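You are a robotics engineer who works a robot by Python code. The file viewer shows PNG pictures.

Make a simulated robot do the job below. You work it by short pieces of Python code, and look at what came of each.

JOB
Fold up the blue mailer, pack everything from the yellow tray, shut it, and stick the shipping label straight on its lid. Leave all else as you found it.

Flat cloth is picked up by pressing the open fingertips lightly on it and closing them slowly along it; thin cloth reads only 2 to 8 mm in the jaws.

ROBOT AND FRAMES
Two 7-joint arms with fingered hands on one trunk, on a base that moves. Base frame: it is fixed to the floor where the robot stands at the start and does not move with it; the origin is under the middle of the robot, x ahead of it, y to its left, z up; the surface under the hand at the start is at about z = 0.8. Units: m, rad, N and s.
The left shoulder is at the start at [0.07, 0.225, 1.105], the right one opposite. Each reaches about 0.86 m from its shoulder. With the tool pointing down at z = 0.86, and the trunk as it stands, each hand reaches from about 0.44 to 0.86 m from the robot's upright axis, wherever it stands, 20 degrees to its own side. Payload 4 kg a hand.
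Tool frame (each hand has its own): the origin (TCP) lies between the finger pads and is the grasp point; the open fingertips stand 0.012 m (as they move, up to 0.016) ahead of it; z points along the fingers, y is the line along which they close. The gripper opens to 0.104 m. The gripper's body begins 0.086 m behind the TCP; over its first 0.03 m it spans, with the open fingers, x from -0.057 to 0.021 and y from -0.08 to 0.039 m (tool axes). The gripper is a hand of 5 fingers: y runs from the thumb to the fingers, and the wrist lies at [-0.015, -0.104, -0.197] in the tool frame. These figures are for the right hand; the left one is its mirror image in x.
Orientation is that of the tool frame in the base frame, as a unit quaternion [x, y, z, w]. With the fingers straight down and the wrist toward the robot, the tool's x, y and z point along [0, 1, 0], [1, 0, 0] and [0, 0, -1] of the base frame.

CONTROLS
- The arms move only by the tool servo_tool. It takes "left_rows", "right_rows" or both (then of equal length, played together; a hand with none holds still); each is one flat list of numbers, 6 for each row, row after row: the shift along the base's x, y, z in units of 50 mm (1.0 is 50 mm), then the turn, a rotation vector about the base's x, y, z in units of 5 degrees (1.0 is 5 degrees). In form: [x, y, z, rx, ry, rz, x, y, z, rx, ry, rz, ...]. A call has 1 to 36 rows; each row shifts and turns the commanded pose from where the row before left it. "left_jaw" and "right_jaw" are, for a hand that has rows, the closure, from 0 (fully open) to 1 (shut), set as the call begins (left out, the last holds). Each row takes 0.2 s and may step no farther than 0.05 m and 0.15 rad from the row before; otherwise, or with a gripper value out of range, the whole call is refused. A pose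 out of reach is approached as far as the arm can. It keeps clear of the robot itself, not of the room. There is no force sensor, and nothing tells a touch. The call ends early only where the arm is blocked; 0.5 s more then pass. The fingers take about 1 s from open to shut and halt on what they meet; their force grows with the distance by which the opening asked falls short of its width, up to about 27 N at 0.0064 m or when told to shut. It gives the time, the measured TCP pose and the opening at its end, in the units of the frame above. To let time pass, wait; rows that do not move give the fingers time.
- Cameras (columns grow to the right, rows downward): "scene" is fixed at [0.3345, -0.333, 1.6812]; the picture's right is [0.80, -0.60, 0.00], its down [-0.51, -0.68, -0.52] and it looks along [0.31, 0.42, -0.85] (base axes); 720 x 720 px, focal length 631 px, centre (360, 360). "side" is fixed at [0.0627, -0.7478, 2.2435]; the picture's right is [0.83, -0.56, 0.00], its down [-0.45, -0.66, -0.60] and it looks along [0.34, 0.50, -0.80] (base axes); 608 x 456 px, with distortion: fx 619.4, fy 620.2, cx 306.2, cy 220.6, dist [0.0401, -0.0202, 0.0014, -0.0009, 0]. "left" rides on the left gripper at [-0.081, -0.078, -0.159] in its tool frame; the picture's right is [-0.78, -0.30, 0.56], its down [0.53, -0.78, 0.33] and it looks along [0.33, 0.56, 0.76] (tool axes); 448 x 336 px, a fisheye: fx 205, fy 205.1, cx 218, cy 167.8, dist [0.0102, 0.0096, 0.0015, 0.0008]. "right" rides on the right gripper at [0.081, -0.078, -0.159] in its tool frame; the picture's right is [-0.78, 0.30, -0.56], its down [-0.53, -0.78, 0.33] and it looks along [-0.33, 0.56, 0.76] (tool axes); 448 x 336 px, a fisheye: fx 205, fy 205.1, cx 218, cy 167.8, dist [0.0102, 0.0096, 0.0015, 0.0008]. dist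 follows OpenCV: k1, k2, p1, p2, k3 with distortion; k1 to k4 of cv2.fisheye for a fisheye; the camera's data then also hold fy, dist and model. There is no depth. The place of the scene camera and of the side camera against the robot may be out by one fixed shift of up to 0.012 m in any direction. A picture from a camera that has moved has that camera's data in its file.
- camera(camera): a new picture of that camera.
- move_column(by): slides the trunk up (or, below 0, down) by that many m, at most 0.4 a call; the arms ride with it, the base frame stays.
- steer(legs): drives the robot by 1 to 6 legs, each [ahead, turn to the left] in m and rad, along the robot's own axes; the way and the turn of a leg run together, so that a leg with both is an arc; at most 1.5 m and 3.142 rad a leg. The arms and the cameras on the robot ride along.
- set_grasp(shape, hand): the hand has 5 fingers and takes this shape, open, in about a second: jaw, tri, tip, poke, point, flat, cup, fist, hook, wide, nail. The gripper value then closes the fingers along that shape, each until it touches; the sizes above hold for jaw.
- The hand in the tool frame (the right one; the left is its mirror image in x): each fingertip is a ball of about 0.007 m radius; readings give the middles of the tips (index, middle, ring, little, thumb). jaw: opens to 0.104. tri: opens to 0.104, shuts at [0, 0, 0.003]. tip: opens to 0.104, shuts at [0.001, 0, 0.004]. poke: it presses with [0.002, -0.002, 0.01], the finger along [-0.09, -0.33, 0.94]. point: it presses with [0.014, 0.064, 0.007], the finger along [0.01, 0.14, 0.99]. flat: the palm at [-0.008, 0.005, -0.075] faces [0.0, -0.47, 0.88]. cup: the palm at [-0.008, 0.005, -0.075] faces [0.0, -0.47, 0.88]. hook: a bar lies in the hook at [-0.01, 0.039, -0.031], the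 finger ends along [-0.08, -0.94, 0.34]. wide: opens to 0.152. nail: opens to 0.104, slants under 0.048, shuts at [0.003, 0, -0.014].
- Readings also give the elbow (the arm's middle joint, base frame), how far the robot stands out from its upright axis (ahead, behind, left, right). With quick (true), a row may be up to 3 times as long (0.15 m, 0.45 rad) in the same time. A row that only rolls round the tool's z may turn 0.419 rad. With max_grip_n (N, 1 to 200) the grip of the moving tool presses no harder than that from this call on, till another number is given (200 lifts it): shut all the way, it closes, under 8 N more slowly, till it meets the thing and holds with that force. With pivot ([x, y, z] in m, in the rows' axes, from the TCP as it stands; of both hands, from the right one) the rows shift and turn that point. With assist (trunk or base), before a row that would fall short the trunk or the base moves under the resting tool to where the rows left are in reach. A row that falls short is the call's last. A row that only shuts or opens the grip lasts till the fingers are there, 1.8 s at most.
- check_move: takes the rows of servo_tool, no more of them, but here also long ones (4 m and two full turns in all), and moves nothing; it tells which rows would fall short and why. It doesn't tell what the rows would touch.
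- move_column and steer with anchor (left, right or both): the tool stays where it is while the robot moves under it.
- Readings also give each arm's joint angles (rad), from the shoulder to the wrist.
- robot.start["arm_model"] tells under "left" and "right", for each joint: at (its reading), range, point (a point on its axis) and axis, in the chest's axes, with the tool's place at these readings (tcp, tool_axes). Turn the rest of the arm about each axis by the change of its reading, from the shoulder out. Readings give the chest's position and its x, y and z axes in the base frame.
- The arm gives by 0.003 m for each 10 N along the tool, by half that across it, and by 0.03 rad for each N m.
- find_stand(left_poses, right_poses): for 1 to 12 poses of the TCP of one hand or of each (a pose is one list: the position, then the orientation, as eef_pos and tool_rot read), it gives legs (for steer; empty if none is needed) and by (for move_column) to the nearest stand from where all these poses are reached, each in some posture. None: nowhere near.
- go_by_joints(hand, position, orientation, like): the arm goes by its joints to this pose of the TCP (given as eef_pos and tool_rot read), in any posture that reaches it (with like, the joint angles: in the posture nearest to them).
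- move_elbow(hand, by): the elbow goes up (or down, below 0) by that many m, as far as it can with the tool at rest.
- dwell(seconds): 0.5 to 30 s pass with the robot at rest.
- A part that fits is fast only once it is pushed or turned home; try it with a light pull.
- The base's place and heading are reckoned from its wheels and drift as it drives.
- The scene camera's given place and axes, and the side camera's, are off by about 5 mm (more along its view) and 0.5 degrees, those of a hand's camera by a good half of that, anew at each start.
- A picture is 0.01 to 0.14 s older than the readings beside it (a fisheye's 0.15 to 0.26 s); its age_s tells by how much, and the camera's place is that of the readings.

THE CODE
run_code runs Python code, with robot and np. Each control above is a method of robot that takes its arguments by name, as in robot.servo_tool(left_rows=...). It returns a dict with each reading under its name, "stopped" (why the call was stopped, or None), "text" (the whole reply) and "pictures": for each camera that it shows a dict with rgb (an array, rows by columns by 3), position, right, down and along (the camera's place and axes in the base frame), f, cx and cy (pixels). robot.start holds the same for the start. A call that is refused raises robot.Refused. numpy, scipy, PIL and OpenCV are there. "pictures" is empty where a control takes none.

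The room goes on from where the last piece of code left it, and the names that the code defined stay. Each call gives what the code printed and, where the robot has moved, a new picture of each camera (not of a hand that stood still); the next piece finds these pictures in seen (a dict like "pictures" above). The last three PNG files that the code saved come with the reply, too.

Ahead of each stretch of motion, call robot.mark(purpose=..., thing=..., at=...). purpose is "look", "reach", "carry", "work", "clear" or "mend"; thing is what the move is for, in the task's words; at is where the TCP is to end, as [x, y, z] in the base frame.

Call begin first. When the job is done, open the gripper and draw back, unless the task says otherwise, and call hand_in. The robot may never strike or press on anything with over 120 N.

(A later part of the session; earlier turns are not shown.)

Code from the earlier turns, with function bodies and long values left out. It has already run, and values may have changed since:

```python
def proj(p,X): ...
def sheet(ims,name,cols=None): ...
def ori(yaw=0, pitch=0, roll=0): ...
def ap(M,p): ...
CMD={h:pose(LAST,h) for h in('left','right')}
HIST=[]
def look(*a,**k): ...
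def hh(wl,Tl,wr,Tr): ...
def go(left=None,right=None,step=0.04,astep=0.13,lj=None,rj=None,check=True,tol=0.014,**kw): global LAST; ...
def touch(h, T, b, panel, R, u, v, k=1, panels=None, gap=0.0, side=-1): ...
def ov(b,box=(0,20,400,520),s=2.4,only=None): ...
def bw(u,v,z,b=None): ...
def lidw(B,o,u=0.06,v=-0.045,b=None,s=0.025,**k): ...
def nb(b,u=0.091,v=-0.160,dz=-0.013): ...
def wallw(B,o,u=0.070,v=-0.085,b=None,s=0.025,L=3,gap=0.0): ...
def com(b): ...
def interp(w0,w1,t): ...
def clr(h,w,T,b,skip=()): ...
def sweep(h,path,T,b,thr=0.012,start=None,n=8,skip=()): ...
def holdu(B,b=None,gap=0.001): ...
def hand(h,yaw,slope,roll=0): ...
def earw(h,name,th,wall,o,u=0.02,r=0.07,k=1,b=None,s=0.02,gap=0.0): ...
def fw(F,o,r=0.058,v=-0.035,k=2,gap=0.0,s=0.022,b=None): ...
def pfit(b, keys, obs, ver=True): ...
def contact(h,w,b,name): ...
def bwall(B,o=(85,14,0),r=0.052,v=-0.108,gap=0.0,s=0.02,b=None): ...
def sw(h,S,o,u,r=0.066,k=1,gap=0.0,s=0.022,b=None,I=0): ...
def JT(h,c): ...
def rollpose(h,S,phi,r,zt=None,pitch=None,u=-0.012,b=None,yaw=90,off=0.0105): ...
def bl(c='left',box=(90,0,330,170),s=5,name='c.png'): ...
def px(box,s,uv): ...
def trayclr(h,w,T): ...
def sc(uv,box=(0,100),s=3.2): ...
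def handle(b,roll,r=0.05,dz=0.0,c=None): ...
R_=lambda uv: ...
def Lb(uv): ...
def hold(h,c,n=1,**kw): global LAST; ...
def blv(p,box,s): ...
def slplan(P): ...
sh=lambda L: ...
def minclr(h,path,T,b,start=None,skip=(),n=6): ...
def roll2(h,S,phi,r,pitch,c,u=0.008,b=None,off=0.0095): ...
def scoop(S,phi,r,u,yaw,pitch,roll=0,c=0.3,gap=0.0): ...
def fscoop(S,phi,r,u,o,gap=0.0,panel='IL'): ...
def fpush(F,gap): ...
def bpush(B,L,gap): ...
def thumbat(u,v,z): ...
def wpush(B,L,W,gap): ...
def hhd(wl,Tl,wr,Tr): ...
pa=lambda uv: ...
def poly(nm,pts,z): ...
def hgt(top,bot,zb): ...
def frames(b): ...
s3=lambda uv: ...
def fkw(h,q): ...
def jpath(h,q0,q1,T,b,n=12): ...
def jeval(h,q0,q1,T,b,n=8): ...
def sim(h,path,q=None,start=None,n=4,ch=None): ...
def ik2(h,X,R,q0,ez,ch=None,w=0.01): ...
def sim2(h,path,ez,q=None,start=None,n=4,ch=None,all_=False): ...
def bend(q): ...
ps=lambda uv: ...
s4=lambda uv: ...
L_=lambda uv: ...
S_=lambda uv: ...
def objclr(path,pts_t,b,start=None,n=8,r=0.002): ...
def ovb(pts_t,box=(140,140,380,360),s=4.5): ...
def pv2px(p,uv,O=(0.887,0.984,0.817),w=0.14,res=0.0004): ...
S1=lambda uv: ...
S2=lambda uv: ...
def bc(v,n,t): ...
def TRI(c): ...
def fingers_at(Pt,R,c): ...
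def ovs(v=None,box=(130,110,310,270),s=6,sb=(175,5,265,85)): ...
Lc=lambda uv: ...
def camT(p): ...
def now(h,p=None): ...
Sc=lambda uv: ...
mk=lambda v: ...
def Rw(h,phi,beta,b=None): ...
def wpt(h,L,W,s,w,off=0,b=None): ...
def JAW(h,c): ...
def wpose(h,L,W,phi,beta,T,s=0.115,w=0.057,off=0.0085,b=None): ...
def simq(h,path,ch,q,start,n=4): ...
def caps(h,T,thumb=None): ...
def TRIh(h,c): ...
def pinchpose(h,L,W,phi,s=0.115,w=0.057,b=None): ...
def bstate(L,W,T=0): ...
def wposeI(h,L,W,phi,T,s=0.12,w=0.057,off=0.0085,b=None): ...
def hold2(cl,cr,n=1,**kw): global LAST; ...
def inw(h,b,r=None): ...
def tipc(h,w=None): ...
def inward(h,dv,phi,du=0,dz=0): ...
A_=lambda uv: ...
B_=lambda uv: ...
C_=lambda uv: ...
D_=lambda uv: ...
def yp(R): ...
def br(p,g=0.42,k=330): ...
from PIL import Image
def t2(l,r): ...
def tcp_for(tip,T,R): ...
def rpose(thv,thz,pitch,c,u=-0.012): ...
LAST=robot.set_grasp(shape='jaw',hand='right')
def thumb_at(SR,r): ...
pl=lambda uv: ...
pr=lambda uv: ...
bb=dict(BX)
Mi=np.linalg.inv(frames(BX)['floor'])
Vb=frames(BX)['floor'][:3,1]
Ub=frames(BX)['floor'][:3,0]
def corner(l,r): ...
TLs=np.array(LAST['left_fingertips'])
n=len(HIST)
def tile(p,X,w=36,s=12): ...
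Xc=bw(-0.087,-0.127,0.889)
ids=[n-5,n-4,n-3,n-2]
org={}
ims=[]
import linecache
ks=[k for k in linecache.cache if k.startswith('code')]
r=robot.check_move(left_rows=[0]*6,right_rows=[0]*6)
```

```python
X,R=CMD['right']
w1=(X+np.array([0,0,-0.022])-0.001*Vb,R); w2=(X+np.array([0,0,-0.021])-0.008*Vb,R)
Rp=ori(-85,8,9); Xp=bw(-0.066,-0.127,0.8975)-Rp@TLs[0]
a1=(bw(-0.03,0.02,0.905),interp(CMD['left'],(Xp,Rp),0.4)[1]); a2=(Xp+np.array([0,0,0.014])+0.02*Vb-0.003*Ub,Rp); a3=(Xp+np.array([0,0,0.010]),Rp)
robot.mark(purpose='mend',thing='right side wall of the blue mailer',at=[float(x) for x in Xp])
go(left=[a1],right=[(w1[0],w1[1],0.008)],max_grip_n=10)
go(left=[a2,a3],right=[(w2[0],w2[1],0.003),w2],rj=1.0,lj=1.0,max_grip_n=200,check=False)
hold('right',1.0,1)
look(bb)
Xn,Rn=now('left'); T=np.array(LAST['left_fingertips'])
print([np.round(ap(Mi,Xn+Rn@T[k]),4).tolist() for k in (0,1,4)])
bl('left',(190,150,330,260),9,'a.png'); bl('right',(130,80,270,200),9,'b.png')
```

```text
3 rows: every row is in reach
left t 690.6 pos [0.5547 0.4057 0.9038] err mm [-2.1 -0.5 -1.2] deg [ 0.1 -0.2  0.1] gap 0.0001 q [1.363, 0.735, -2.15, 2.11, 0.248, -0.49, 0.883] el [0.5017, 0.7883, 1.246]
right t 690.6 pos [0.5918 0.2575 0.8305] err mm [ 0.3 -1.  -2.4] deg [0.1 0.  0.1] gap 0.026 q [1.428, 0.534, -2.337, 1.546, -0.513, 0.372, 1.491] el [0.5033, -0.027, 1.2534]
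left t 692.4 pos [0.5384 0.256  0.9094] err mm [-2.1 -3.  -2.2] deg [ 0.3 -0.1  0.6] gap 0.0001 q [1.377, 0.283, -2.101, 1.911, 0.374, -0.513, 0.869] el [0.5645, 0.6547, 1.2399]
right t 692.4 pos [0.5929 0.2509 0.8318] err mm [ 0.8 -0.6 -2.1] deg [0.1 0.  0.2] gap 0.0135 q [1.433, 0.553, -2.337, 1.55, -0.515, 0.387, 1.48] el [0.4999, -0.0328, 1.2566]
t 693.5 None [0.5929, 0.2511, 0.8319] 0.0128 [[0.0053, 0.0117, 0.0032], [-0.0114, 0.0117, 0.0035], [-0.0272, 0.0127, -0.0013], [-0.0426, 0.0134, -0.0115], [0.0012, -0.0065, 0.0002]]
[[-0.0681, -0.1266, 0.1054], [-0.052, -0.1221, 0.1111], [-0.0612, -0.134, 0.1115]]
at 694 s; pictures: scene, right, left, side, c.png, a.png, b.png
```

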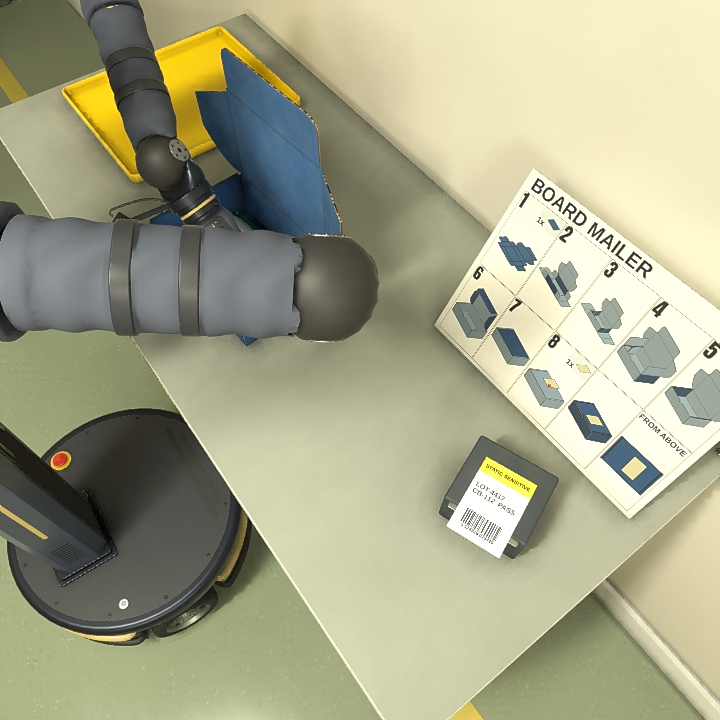

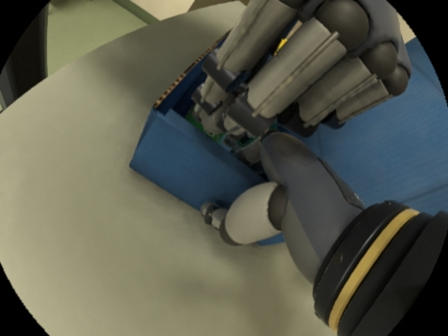

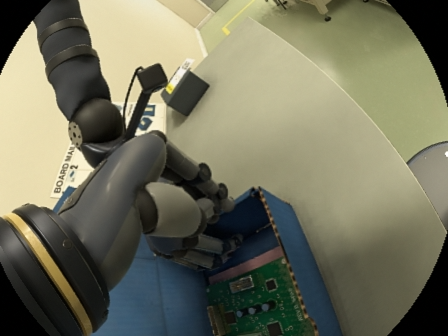

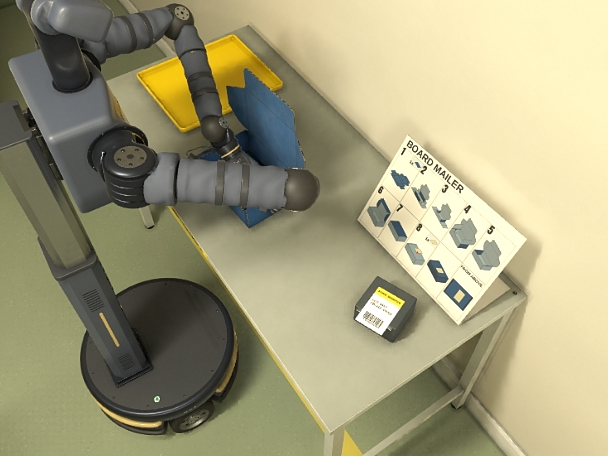

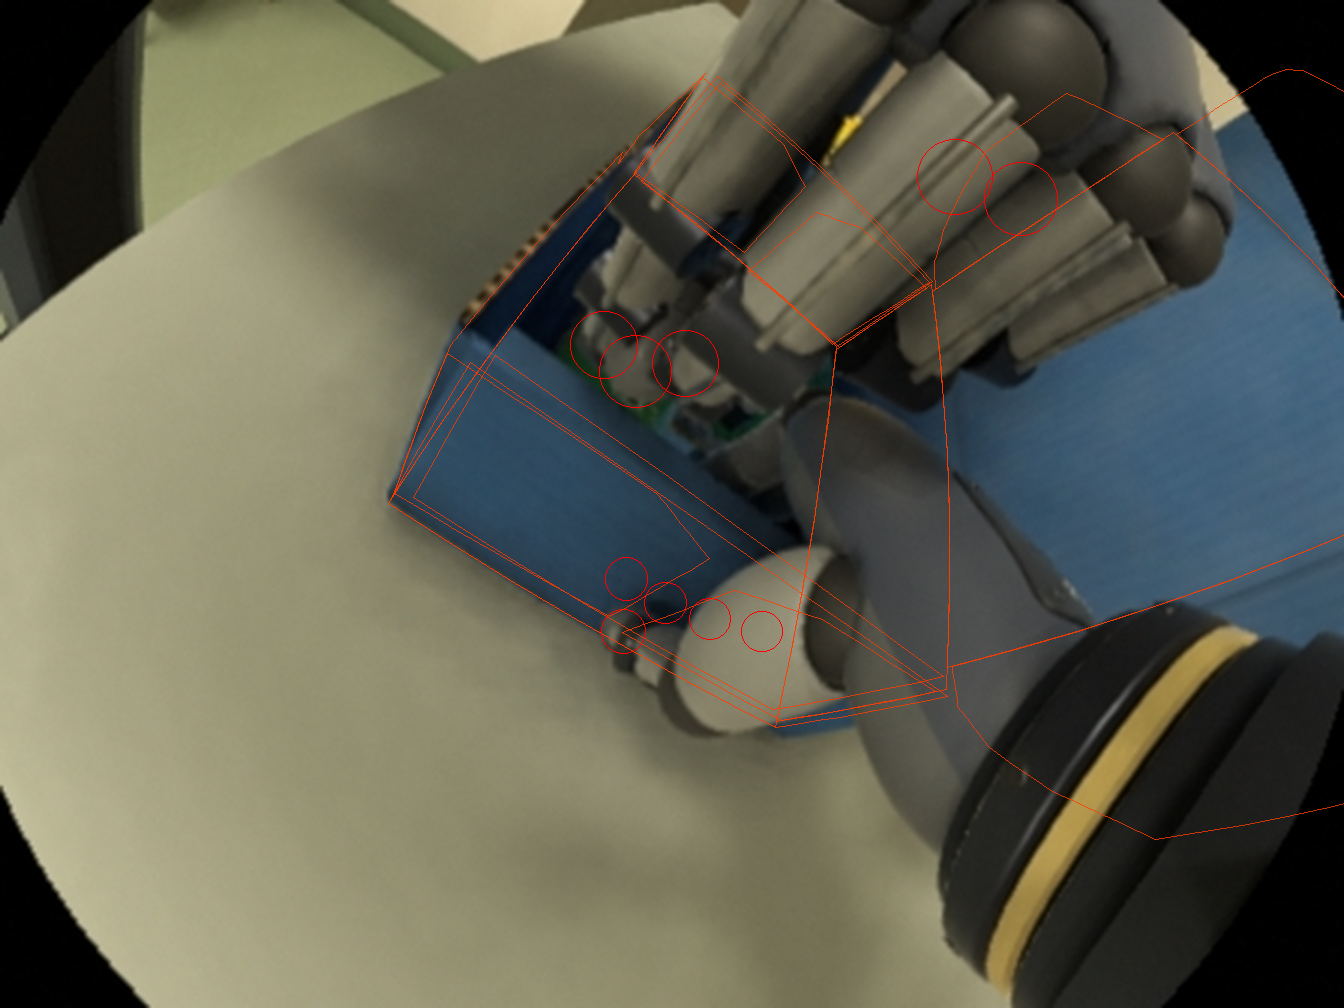

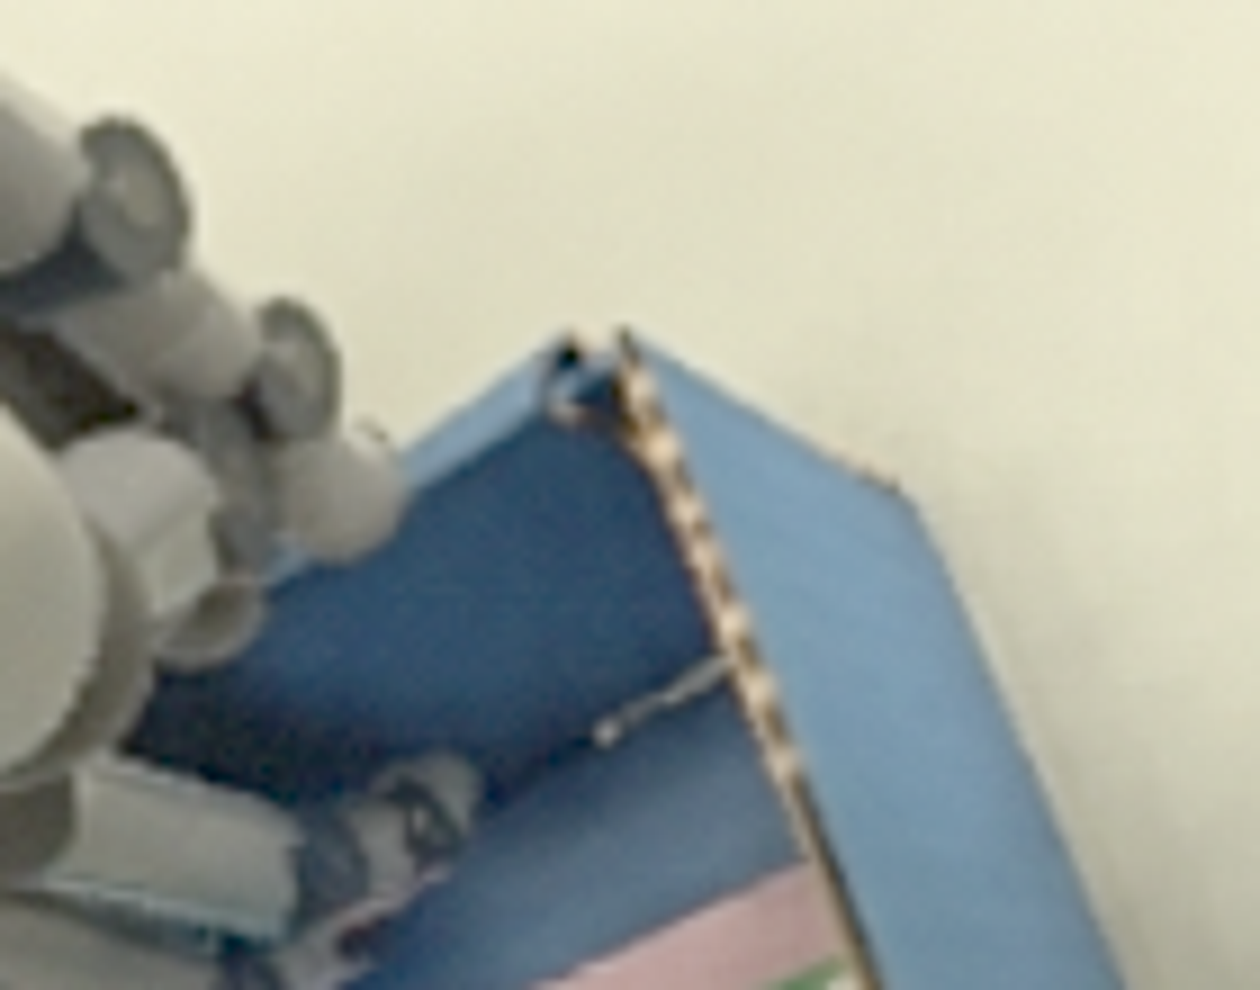

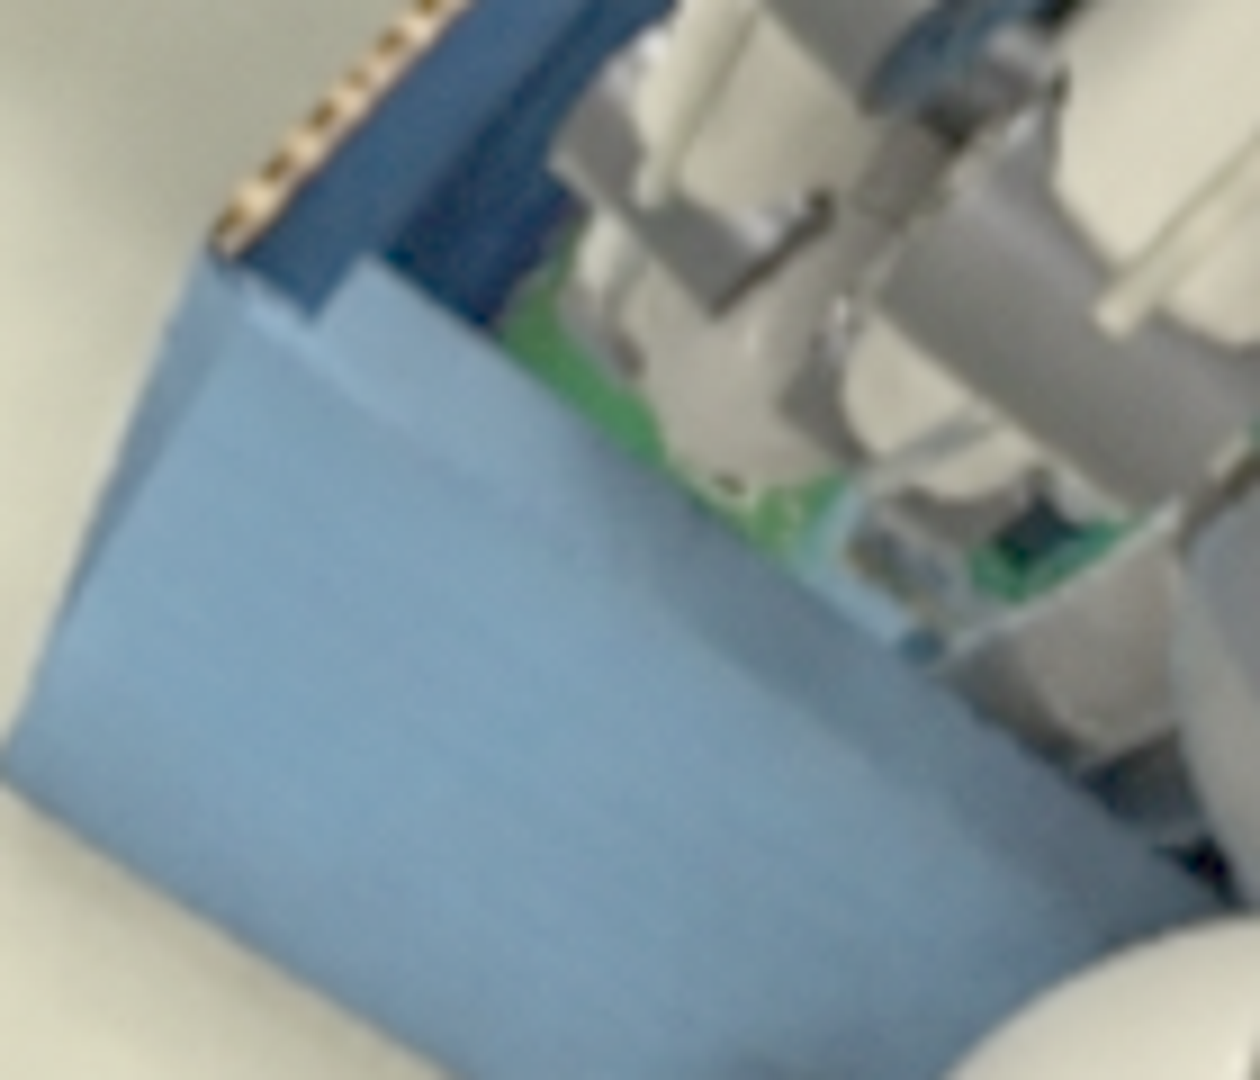

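```python
q=corner((545,403),(368,256))
t0=ap(Mi,Xn+Rn@T[0])
X,R=CMD['left']
dv=(q[1]-0.0005)-t0[1]; dz=(q[2]+0.007)-t0[2]
print(dv,dz)
hold('right',1.0,1,max_grip_n=9)
go(left=[(X+dv*Vb+np.array([0,0,dz+0.002]),R,0.007),(X+dv*Vb+np.array([0,0,dz-0.0125]),R,0.004)],check=False,tol=0.02)
look(bb)
Xn,Rn=now('left'); T=np.array(LAST['left_fingertips'])
print([np.round(ap(Mi,Xn+Rn@T[k]),4).tolist() for k in (0,1,4)],LAST['right_fingertips'],LAST['right_eef_pos'])
bl('left',(190,150,330,260),9,'a.png'); bl('right',(130,80,270,200),9,'b.png')
```

```text
[-0.0864 -0.1279  0.0948] [[0.2, -0.1], [0.3, 0.1]]
-0.0018181119462618578 -0.003638020227513361
t 694.2 None [0.593, 0.2512, 0.8317] 0.013 [[0.0053, 0.0117, 0.0032], [-0.0114, 0.0117, 0.0035], [-0.0284, 0.0134, 0.0001], [-0.0405, 0.014, -0.012], [0.0012, -0.0085, 0.001]]
left t 695.7 pos [0.5407 0.2556 0.8957] err mm [ 0.1 -1.6  0.2] deg [ 0.2 -0.2  0.2] gap 0.0001 q [1.346, 0.279, -2.108, 1.869, 0.354, -0.483, 0.853] el [0.5617, 0.6507, 1.2311]
[[-0.0646, -0.1235, 0.0932], [-0.0487, -0.121, 0.0989], [-0.0583, -0.1367, 0.1005]] [[0.0052, 0.0124, 0.0037], [-0.0114, 0.0117, 0.0035], [-0.0283, 0.0116, -0.0003], [-0.0416, 0.0119, -0.0121], [-0.0007, -0.0095, 0.0022]] [0.5929, 0.2512, 0.8316]
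at 696 s; pictures: scene, left, side, c.png, a.png, b.png
```

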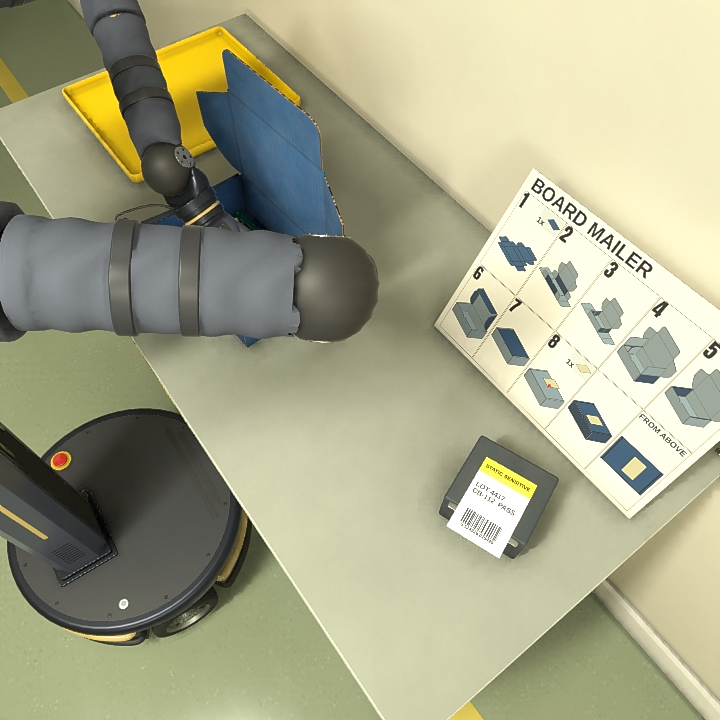

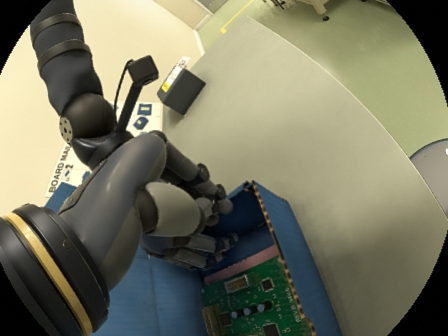

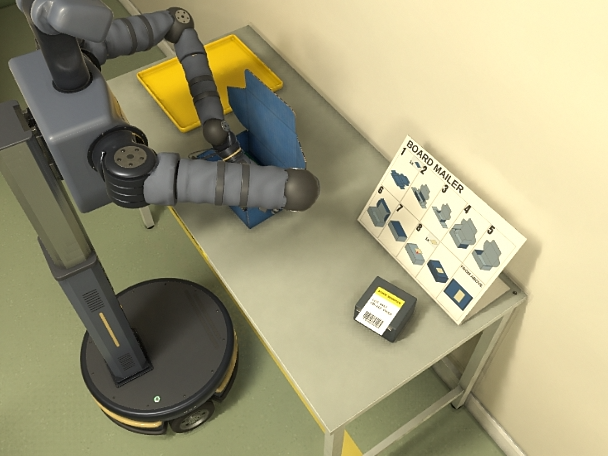

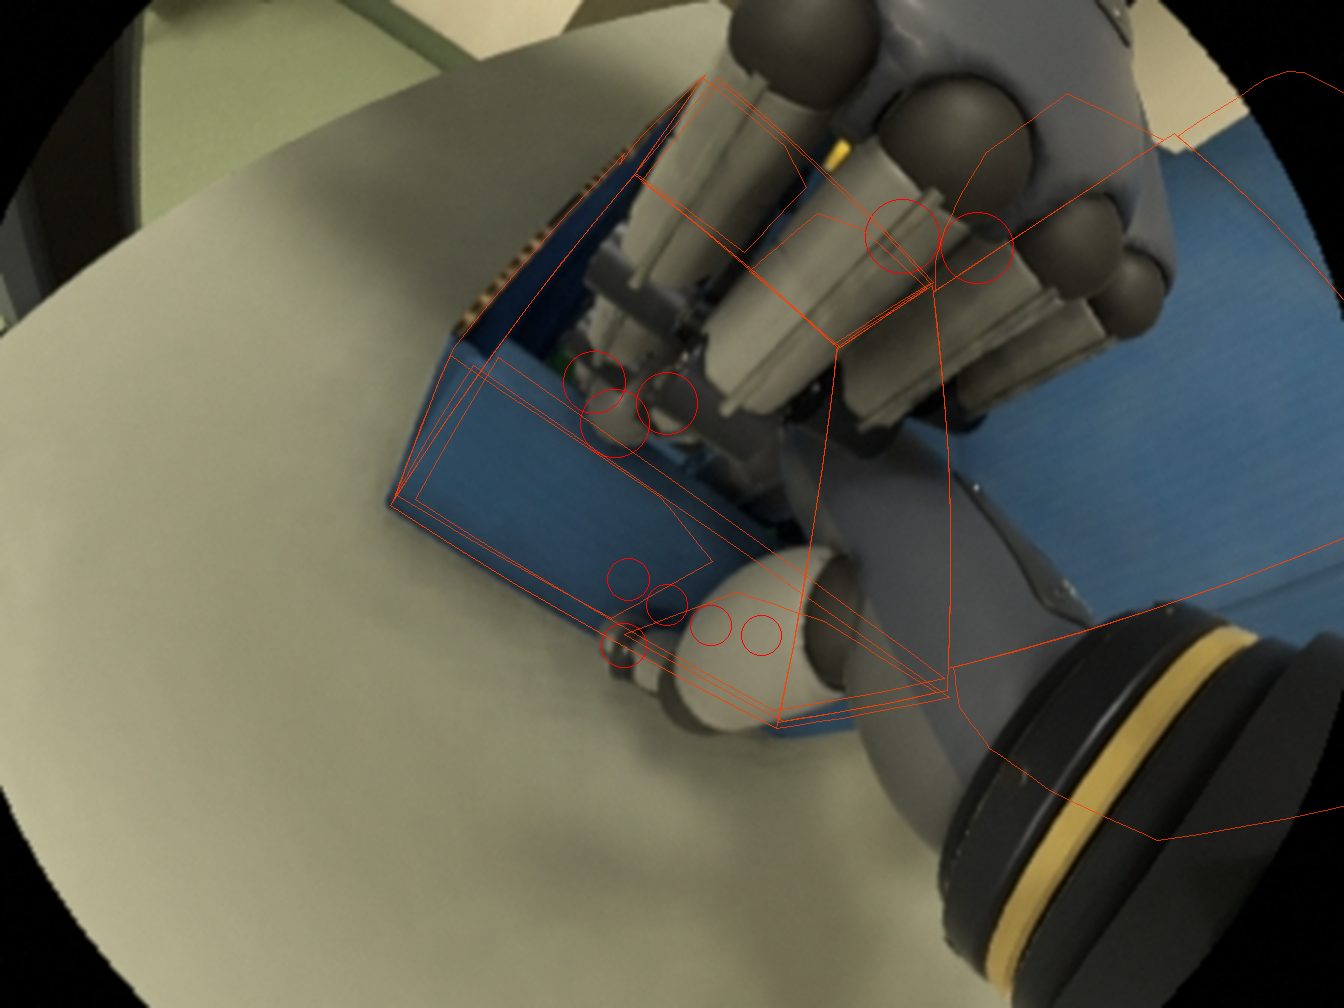

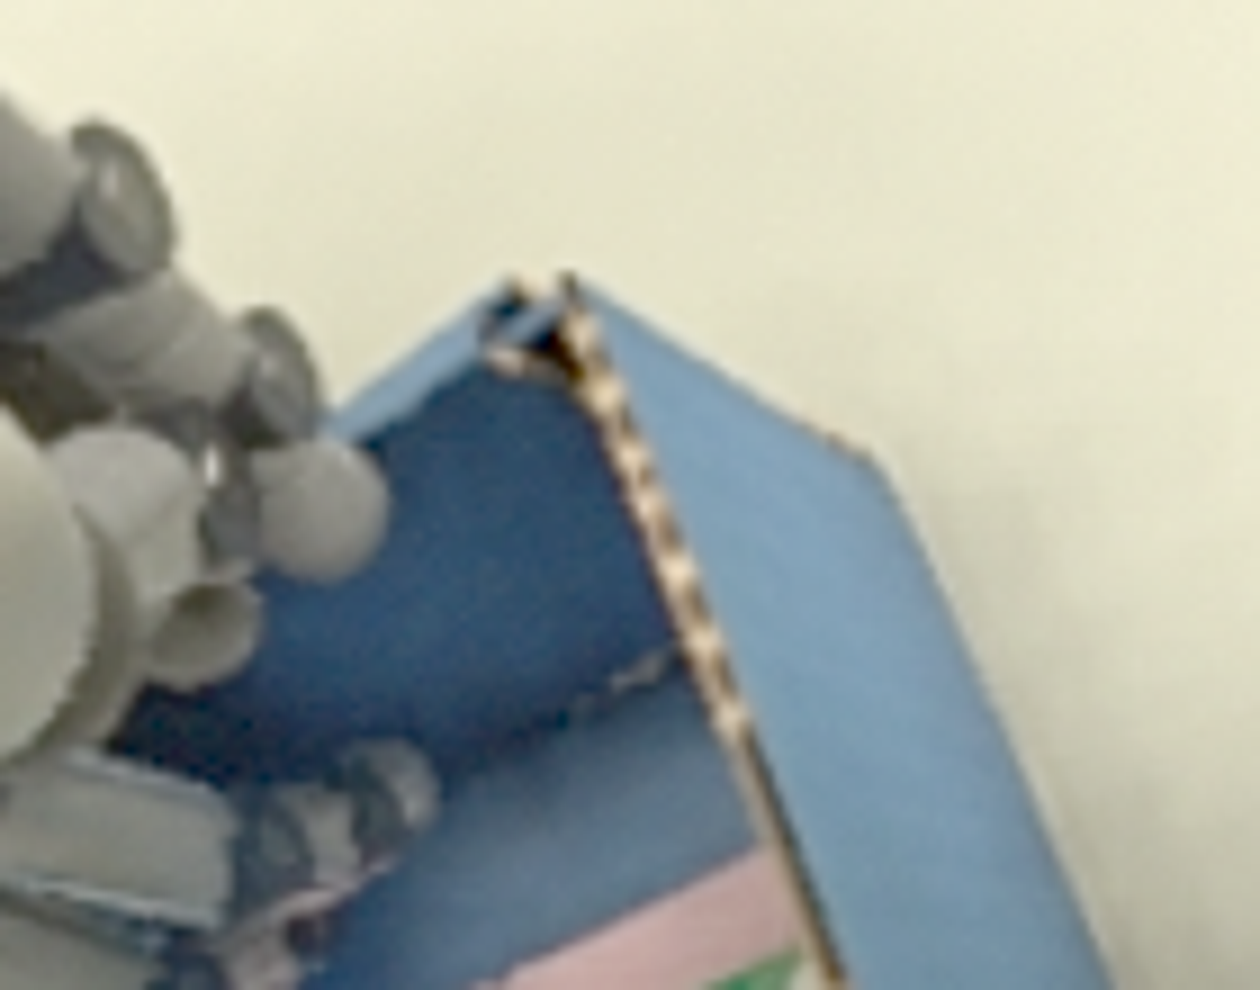

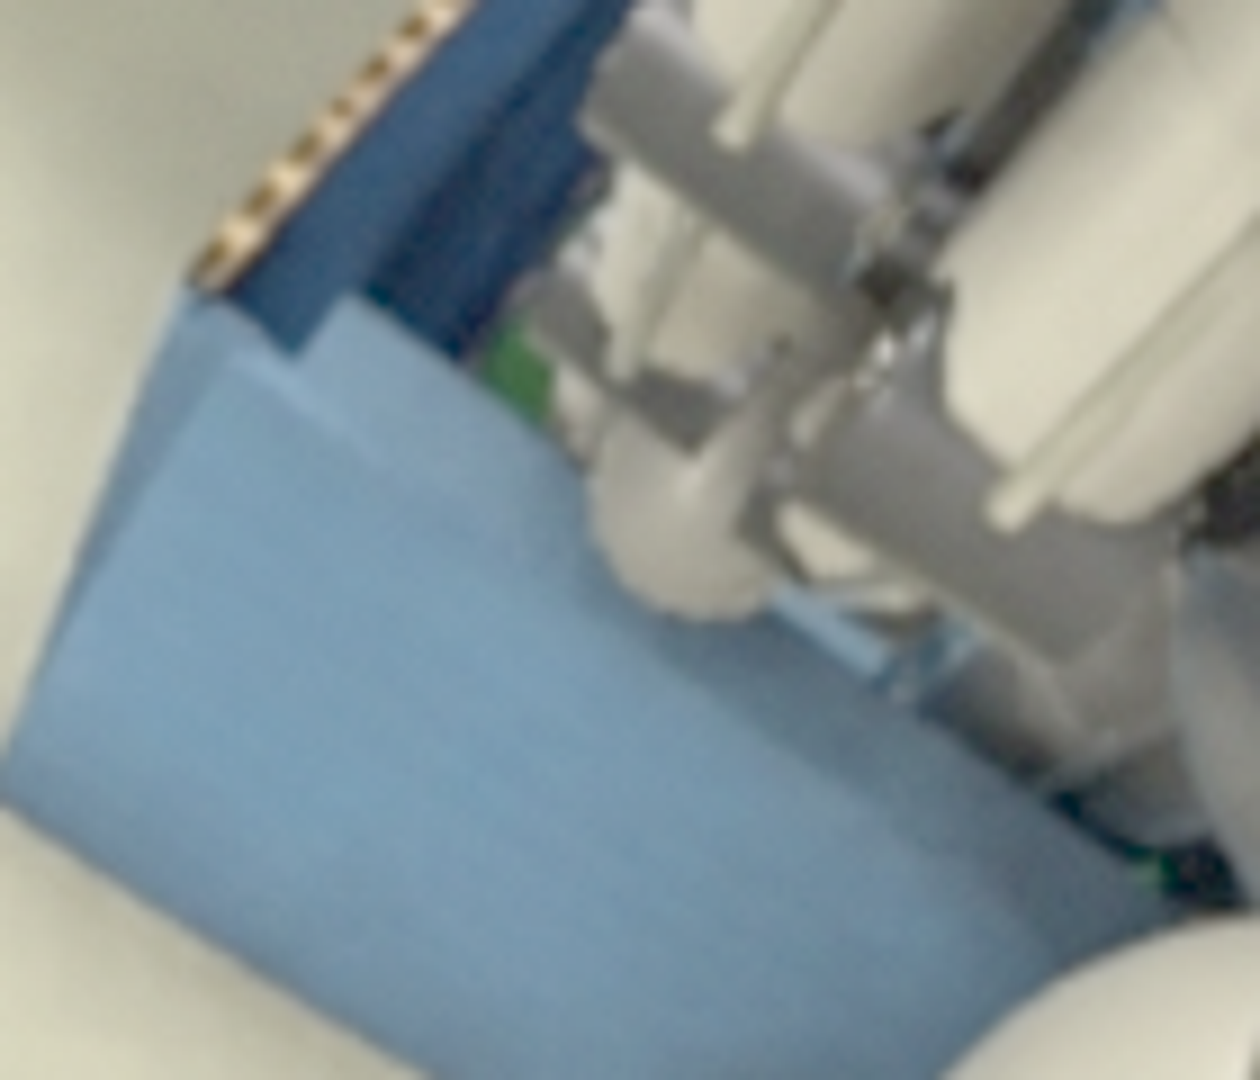

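```python
X,R=CMD['left']
go(left=[(X-0.001*Vb+np.array([0,0,-0.009]),R,0.003)],check=False,tol=0.02)
look(bb)
Xn,Rn=now('left'); T=np.array(LAST['left_fingertips'])
print([np.round(ap(Mi,Xn+Rn@T[k]),4).tolist() for k in (0,1,4)],LAST['right_fingertips'],LAST['right_eef_pos'])
bl('left',(190,150,330,260),9,'a.png'); bl('right',(130,80,270,200),9,'b.png')
```

```text
left t 697.0 pos [0.543  0.2558 0.8901] err mm [ 2.3 -0.4  3.6] deg [ 0.2 -0.2  0.2] gap 0.0001 q [1.328, 0.279, -2.107, 1.852, 0.342, -0.475, 0.85] el [0.5576, 0.6513, 1.2243]
[[-0.0613, -0.1229, 0.0857], [-0.0449, -0.1204, 0.0914], [-0.0567, -0.1395, 0.0949]] [[0.0046, 0.0109, 0.0039], [-0.0105, 0.0114, 0.003], [-0.0283, 0.0116, -0.0003], [-0.0425, 0.0112, -0.0116], [-0.0007, -0.0095, 0.0022]] [0.5919, 0.2502, 0.8308]
at 697 s; pictures: scene, left, side, c.png, a.png, b.png
```

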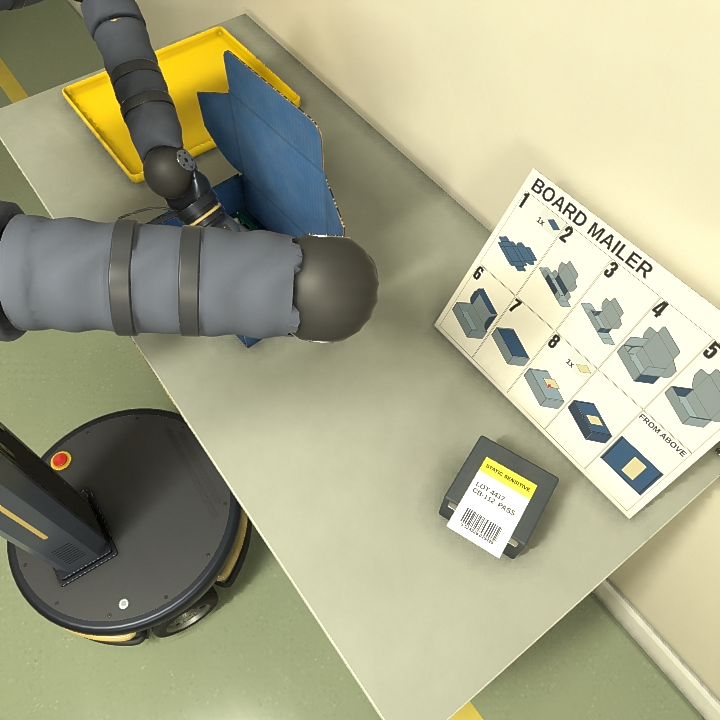

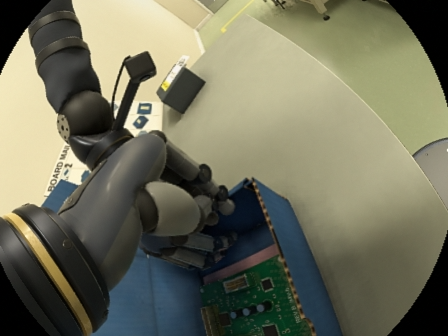

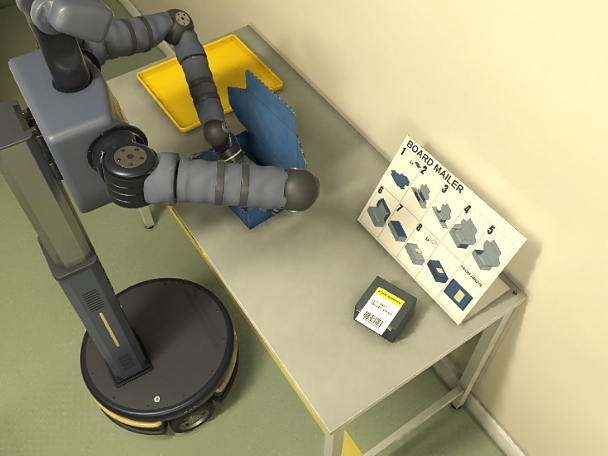

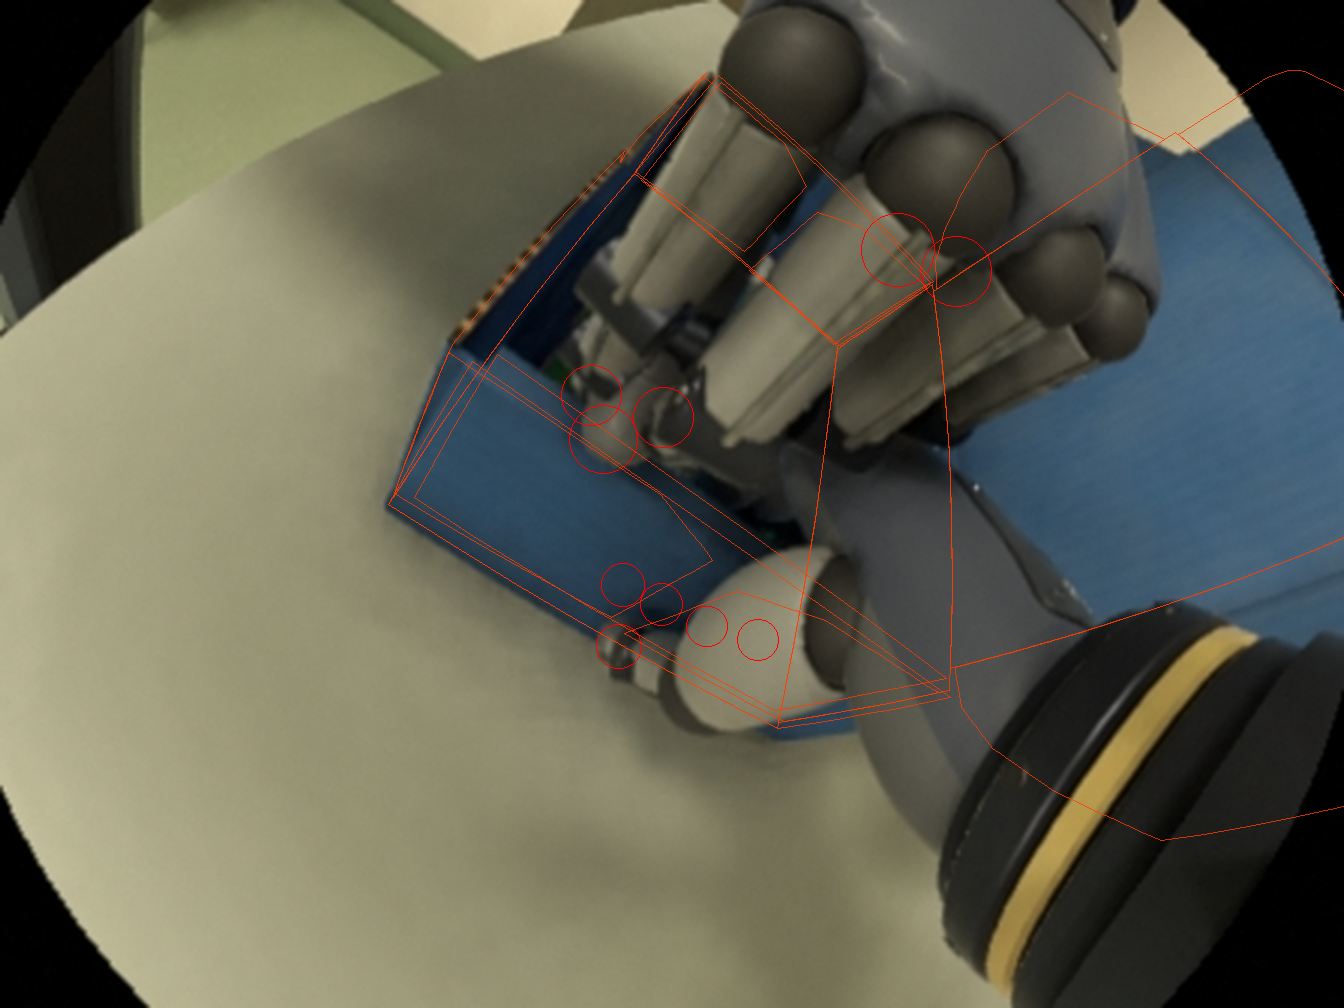

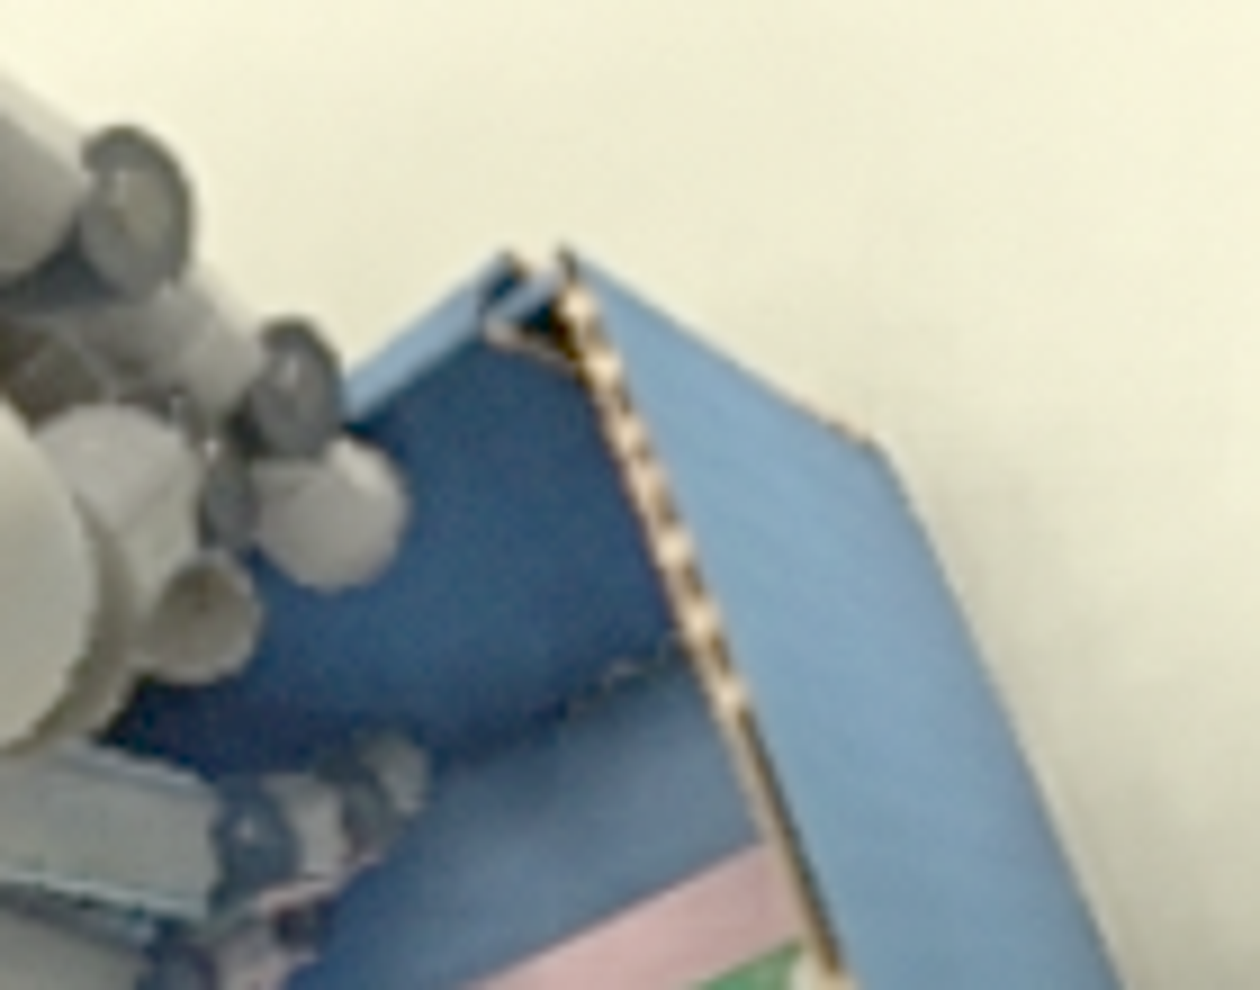

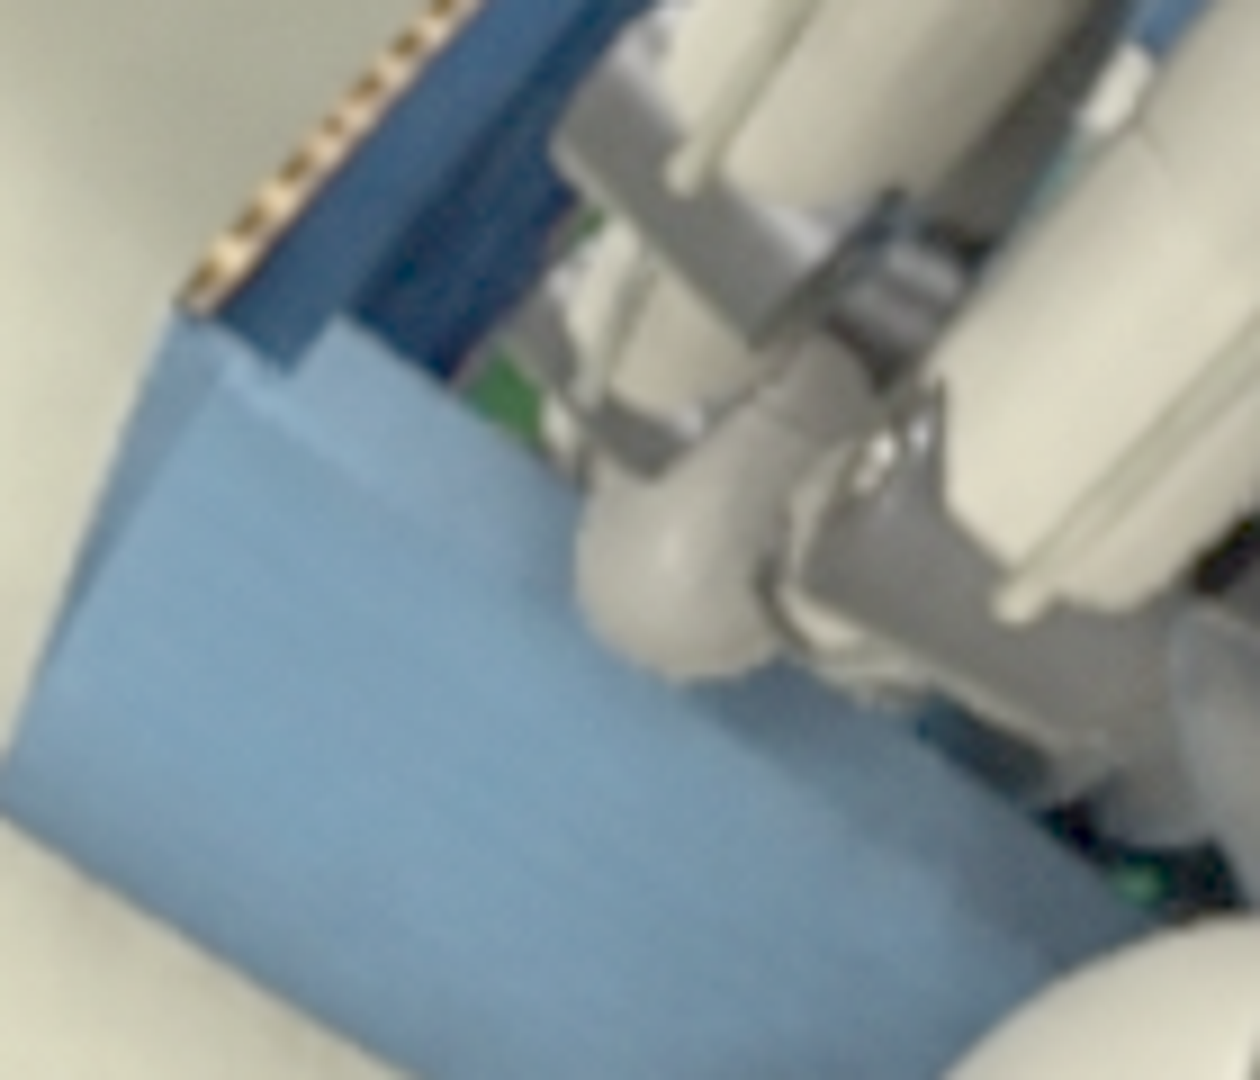

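```python
X,R=CMD['left']
go(left=[(X+np.array([0,0,-0.0045]),R,0.003)],check=False,tol=0.02)
look(bb)
Xn,Rn=now('left'); T=np.array(LAST['left_fingertips'])
print([np.round(ap(Mi,Xn+Rn@T[k]),4).tolist() for k in (0,1,4)],LAST['right_fingertips'],LAST['right_eef_pos'])
bl('left',(190,150,330,260),9,'a.png'); bl('right',(130,80,270,200),9,'b.png')
```

```text
left t 697.9 pos [0.5411 0.2551 0.8901] err mm [ 0.4 -1.1  8.1] deg [-0.1 -0.3  0. ] gap 0.0001 q [1.318, 0.281, -2.101, 1.848, 0.332, -0.475, 0.848] el [0.558, 0.6539, 1.2187]
[[-0.0629, -0.1221, 0.0854], [-0.0464, -0.1198, 0.0907], [-0.0583, -0.1397, 0.095]] [[0.0046, 0.0109, 0.0039], [-0.0105, 0.0114, 0.003], [-0.0283, 0.0128, -0.0009], [-0.0425, 0.0112, -0.0116], [-0.0007, -0.0095, 0.0022]] [0.5917, 0.2503, 0.8312]
at 698 s; pictures: scene, side, c.png, a.png, b.png
```

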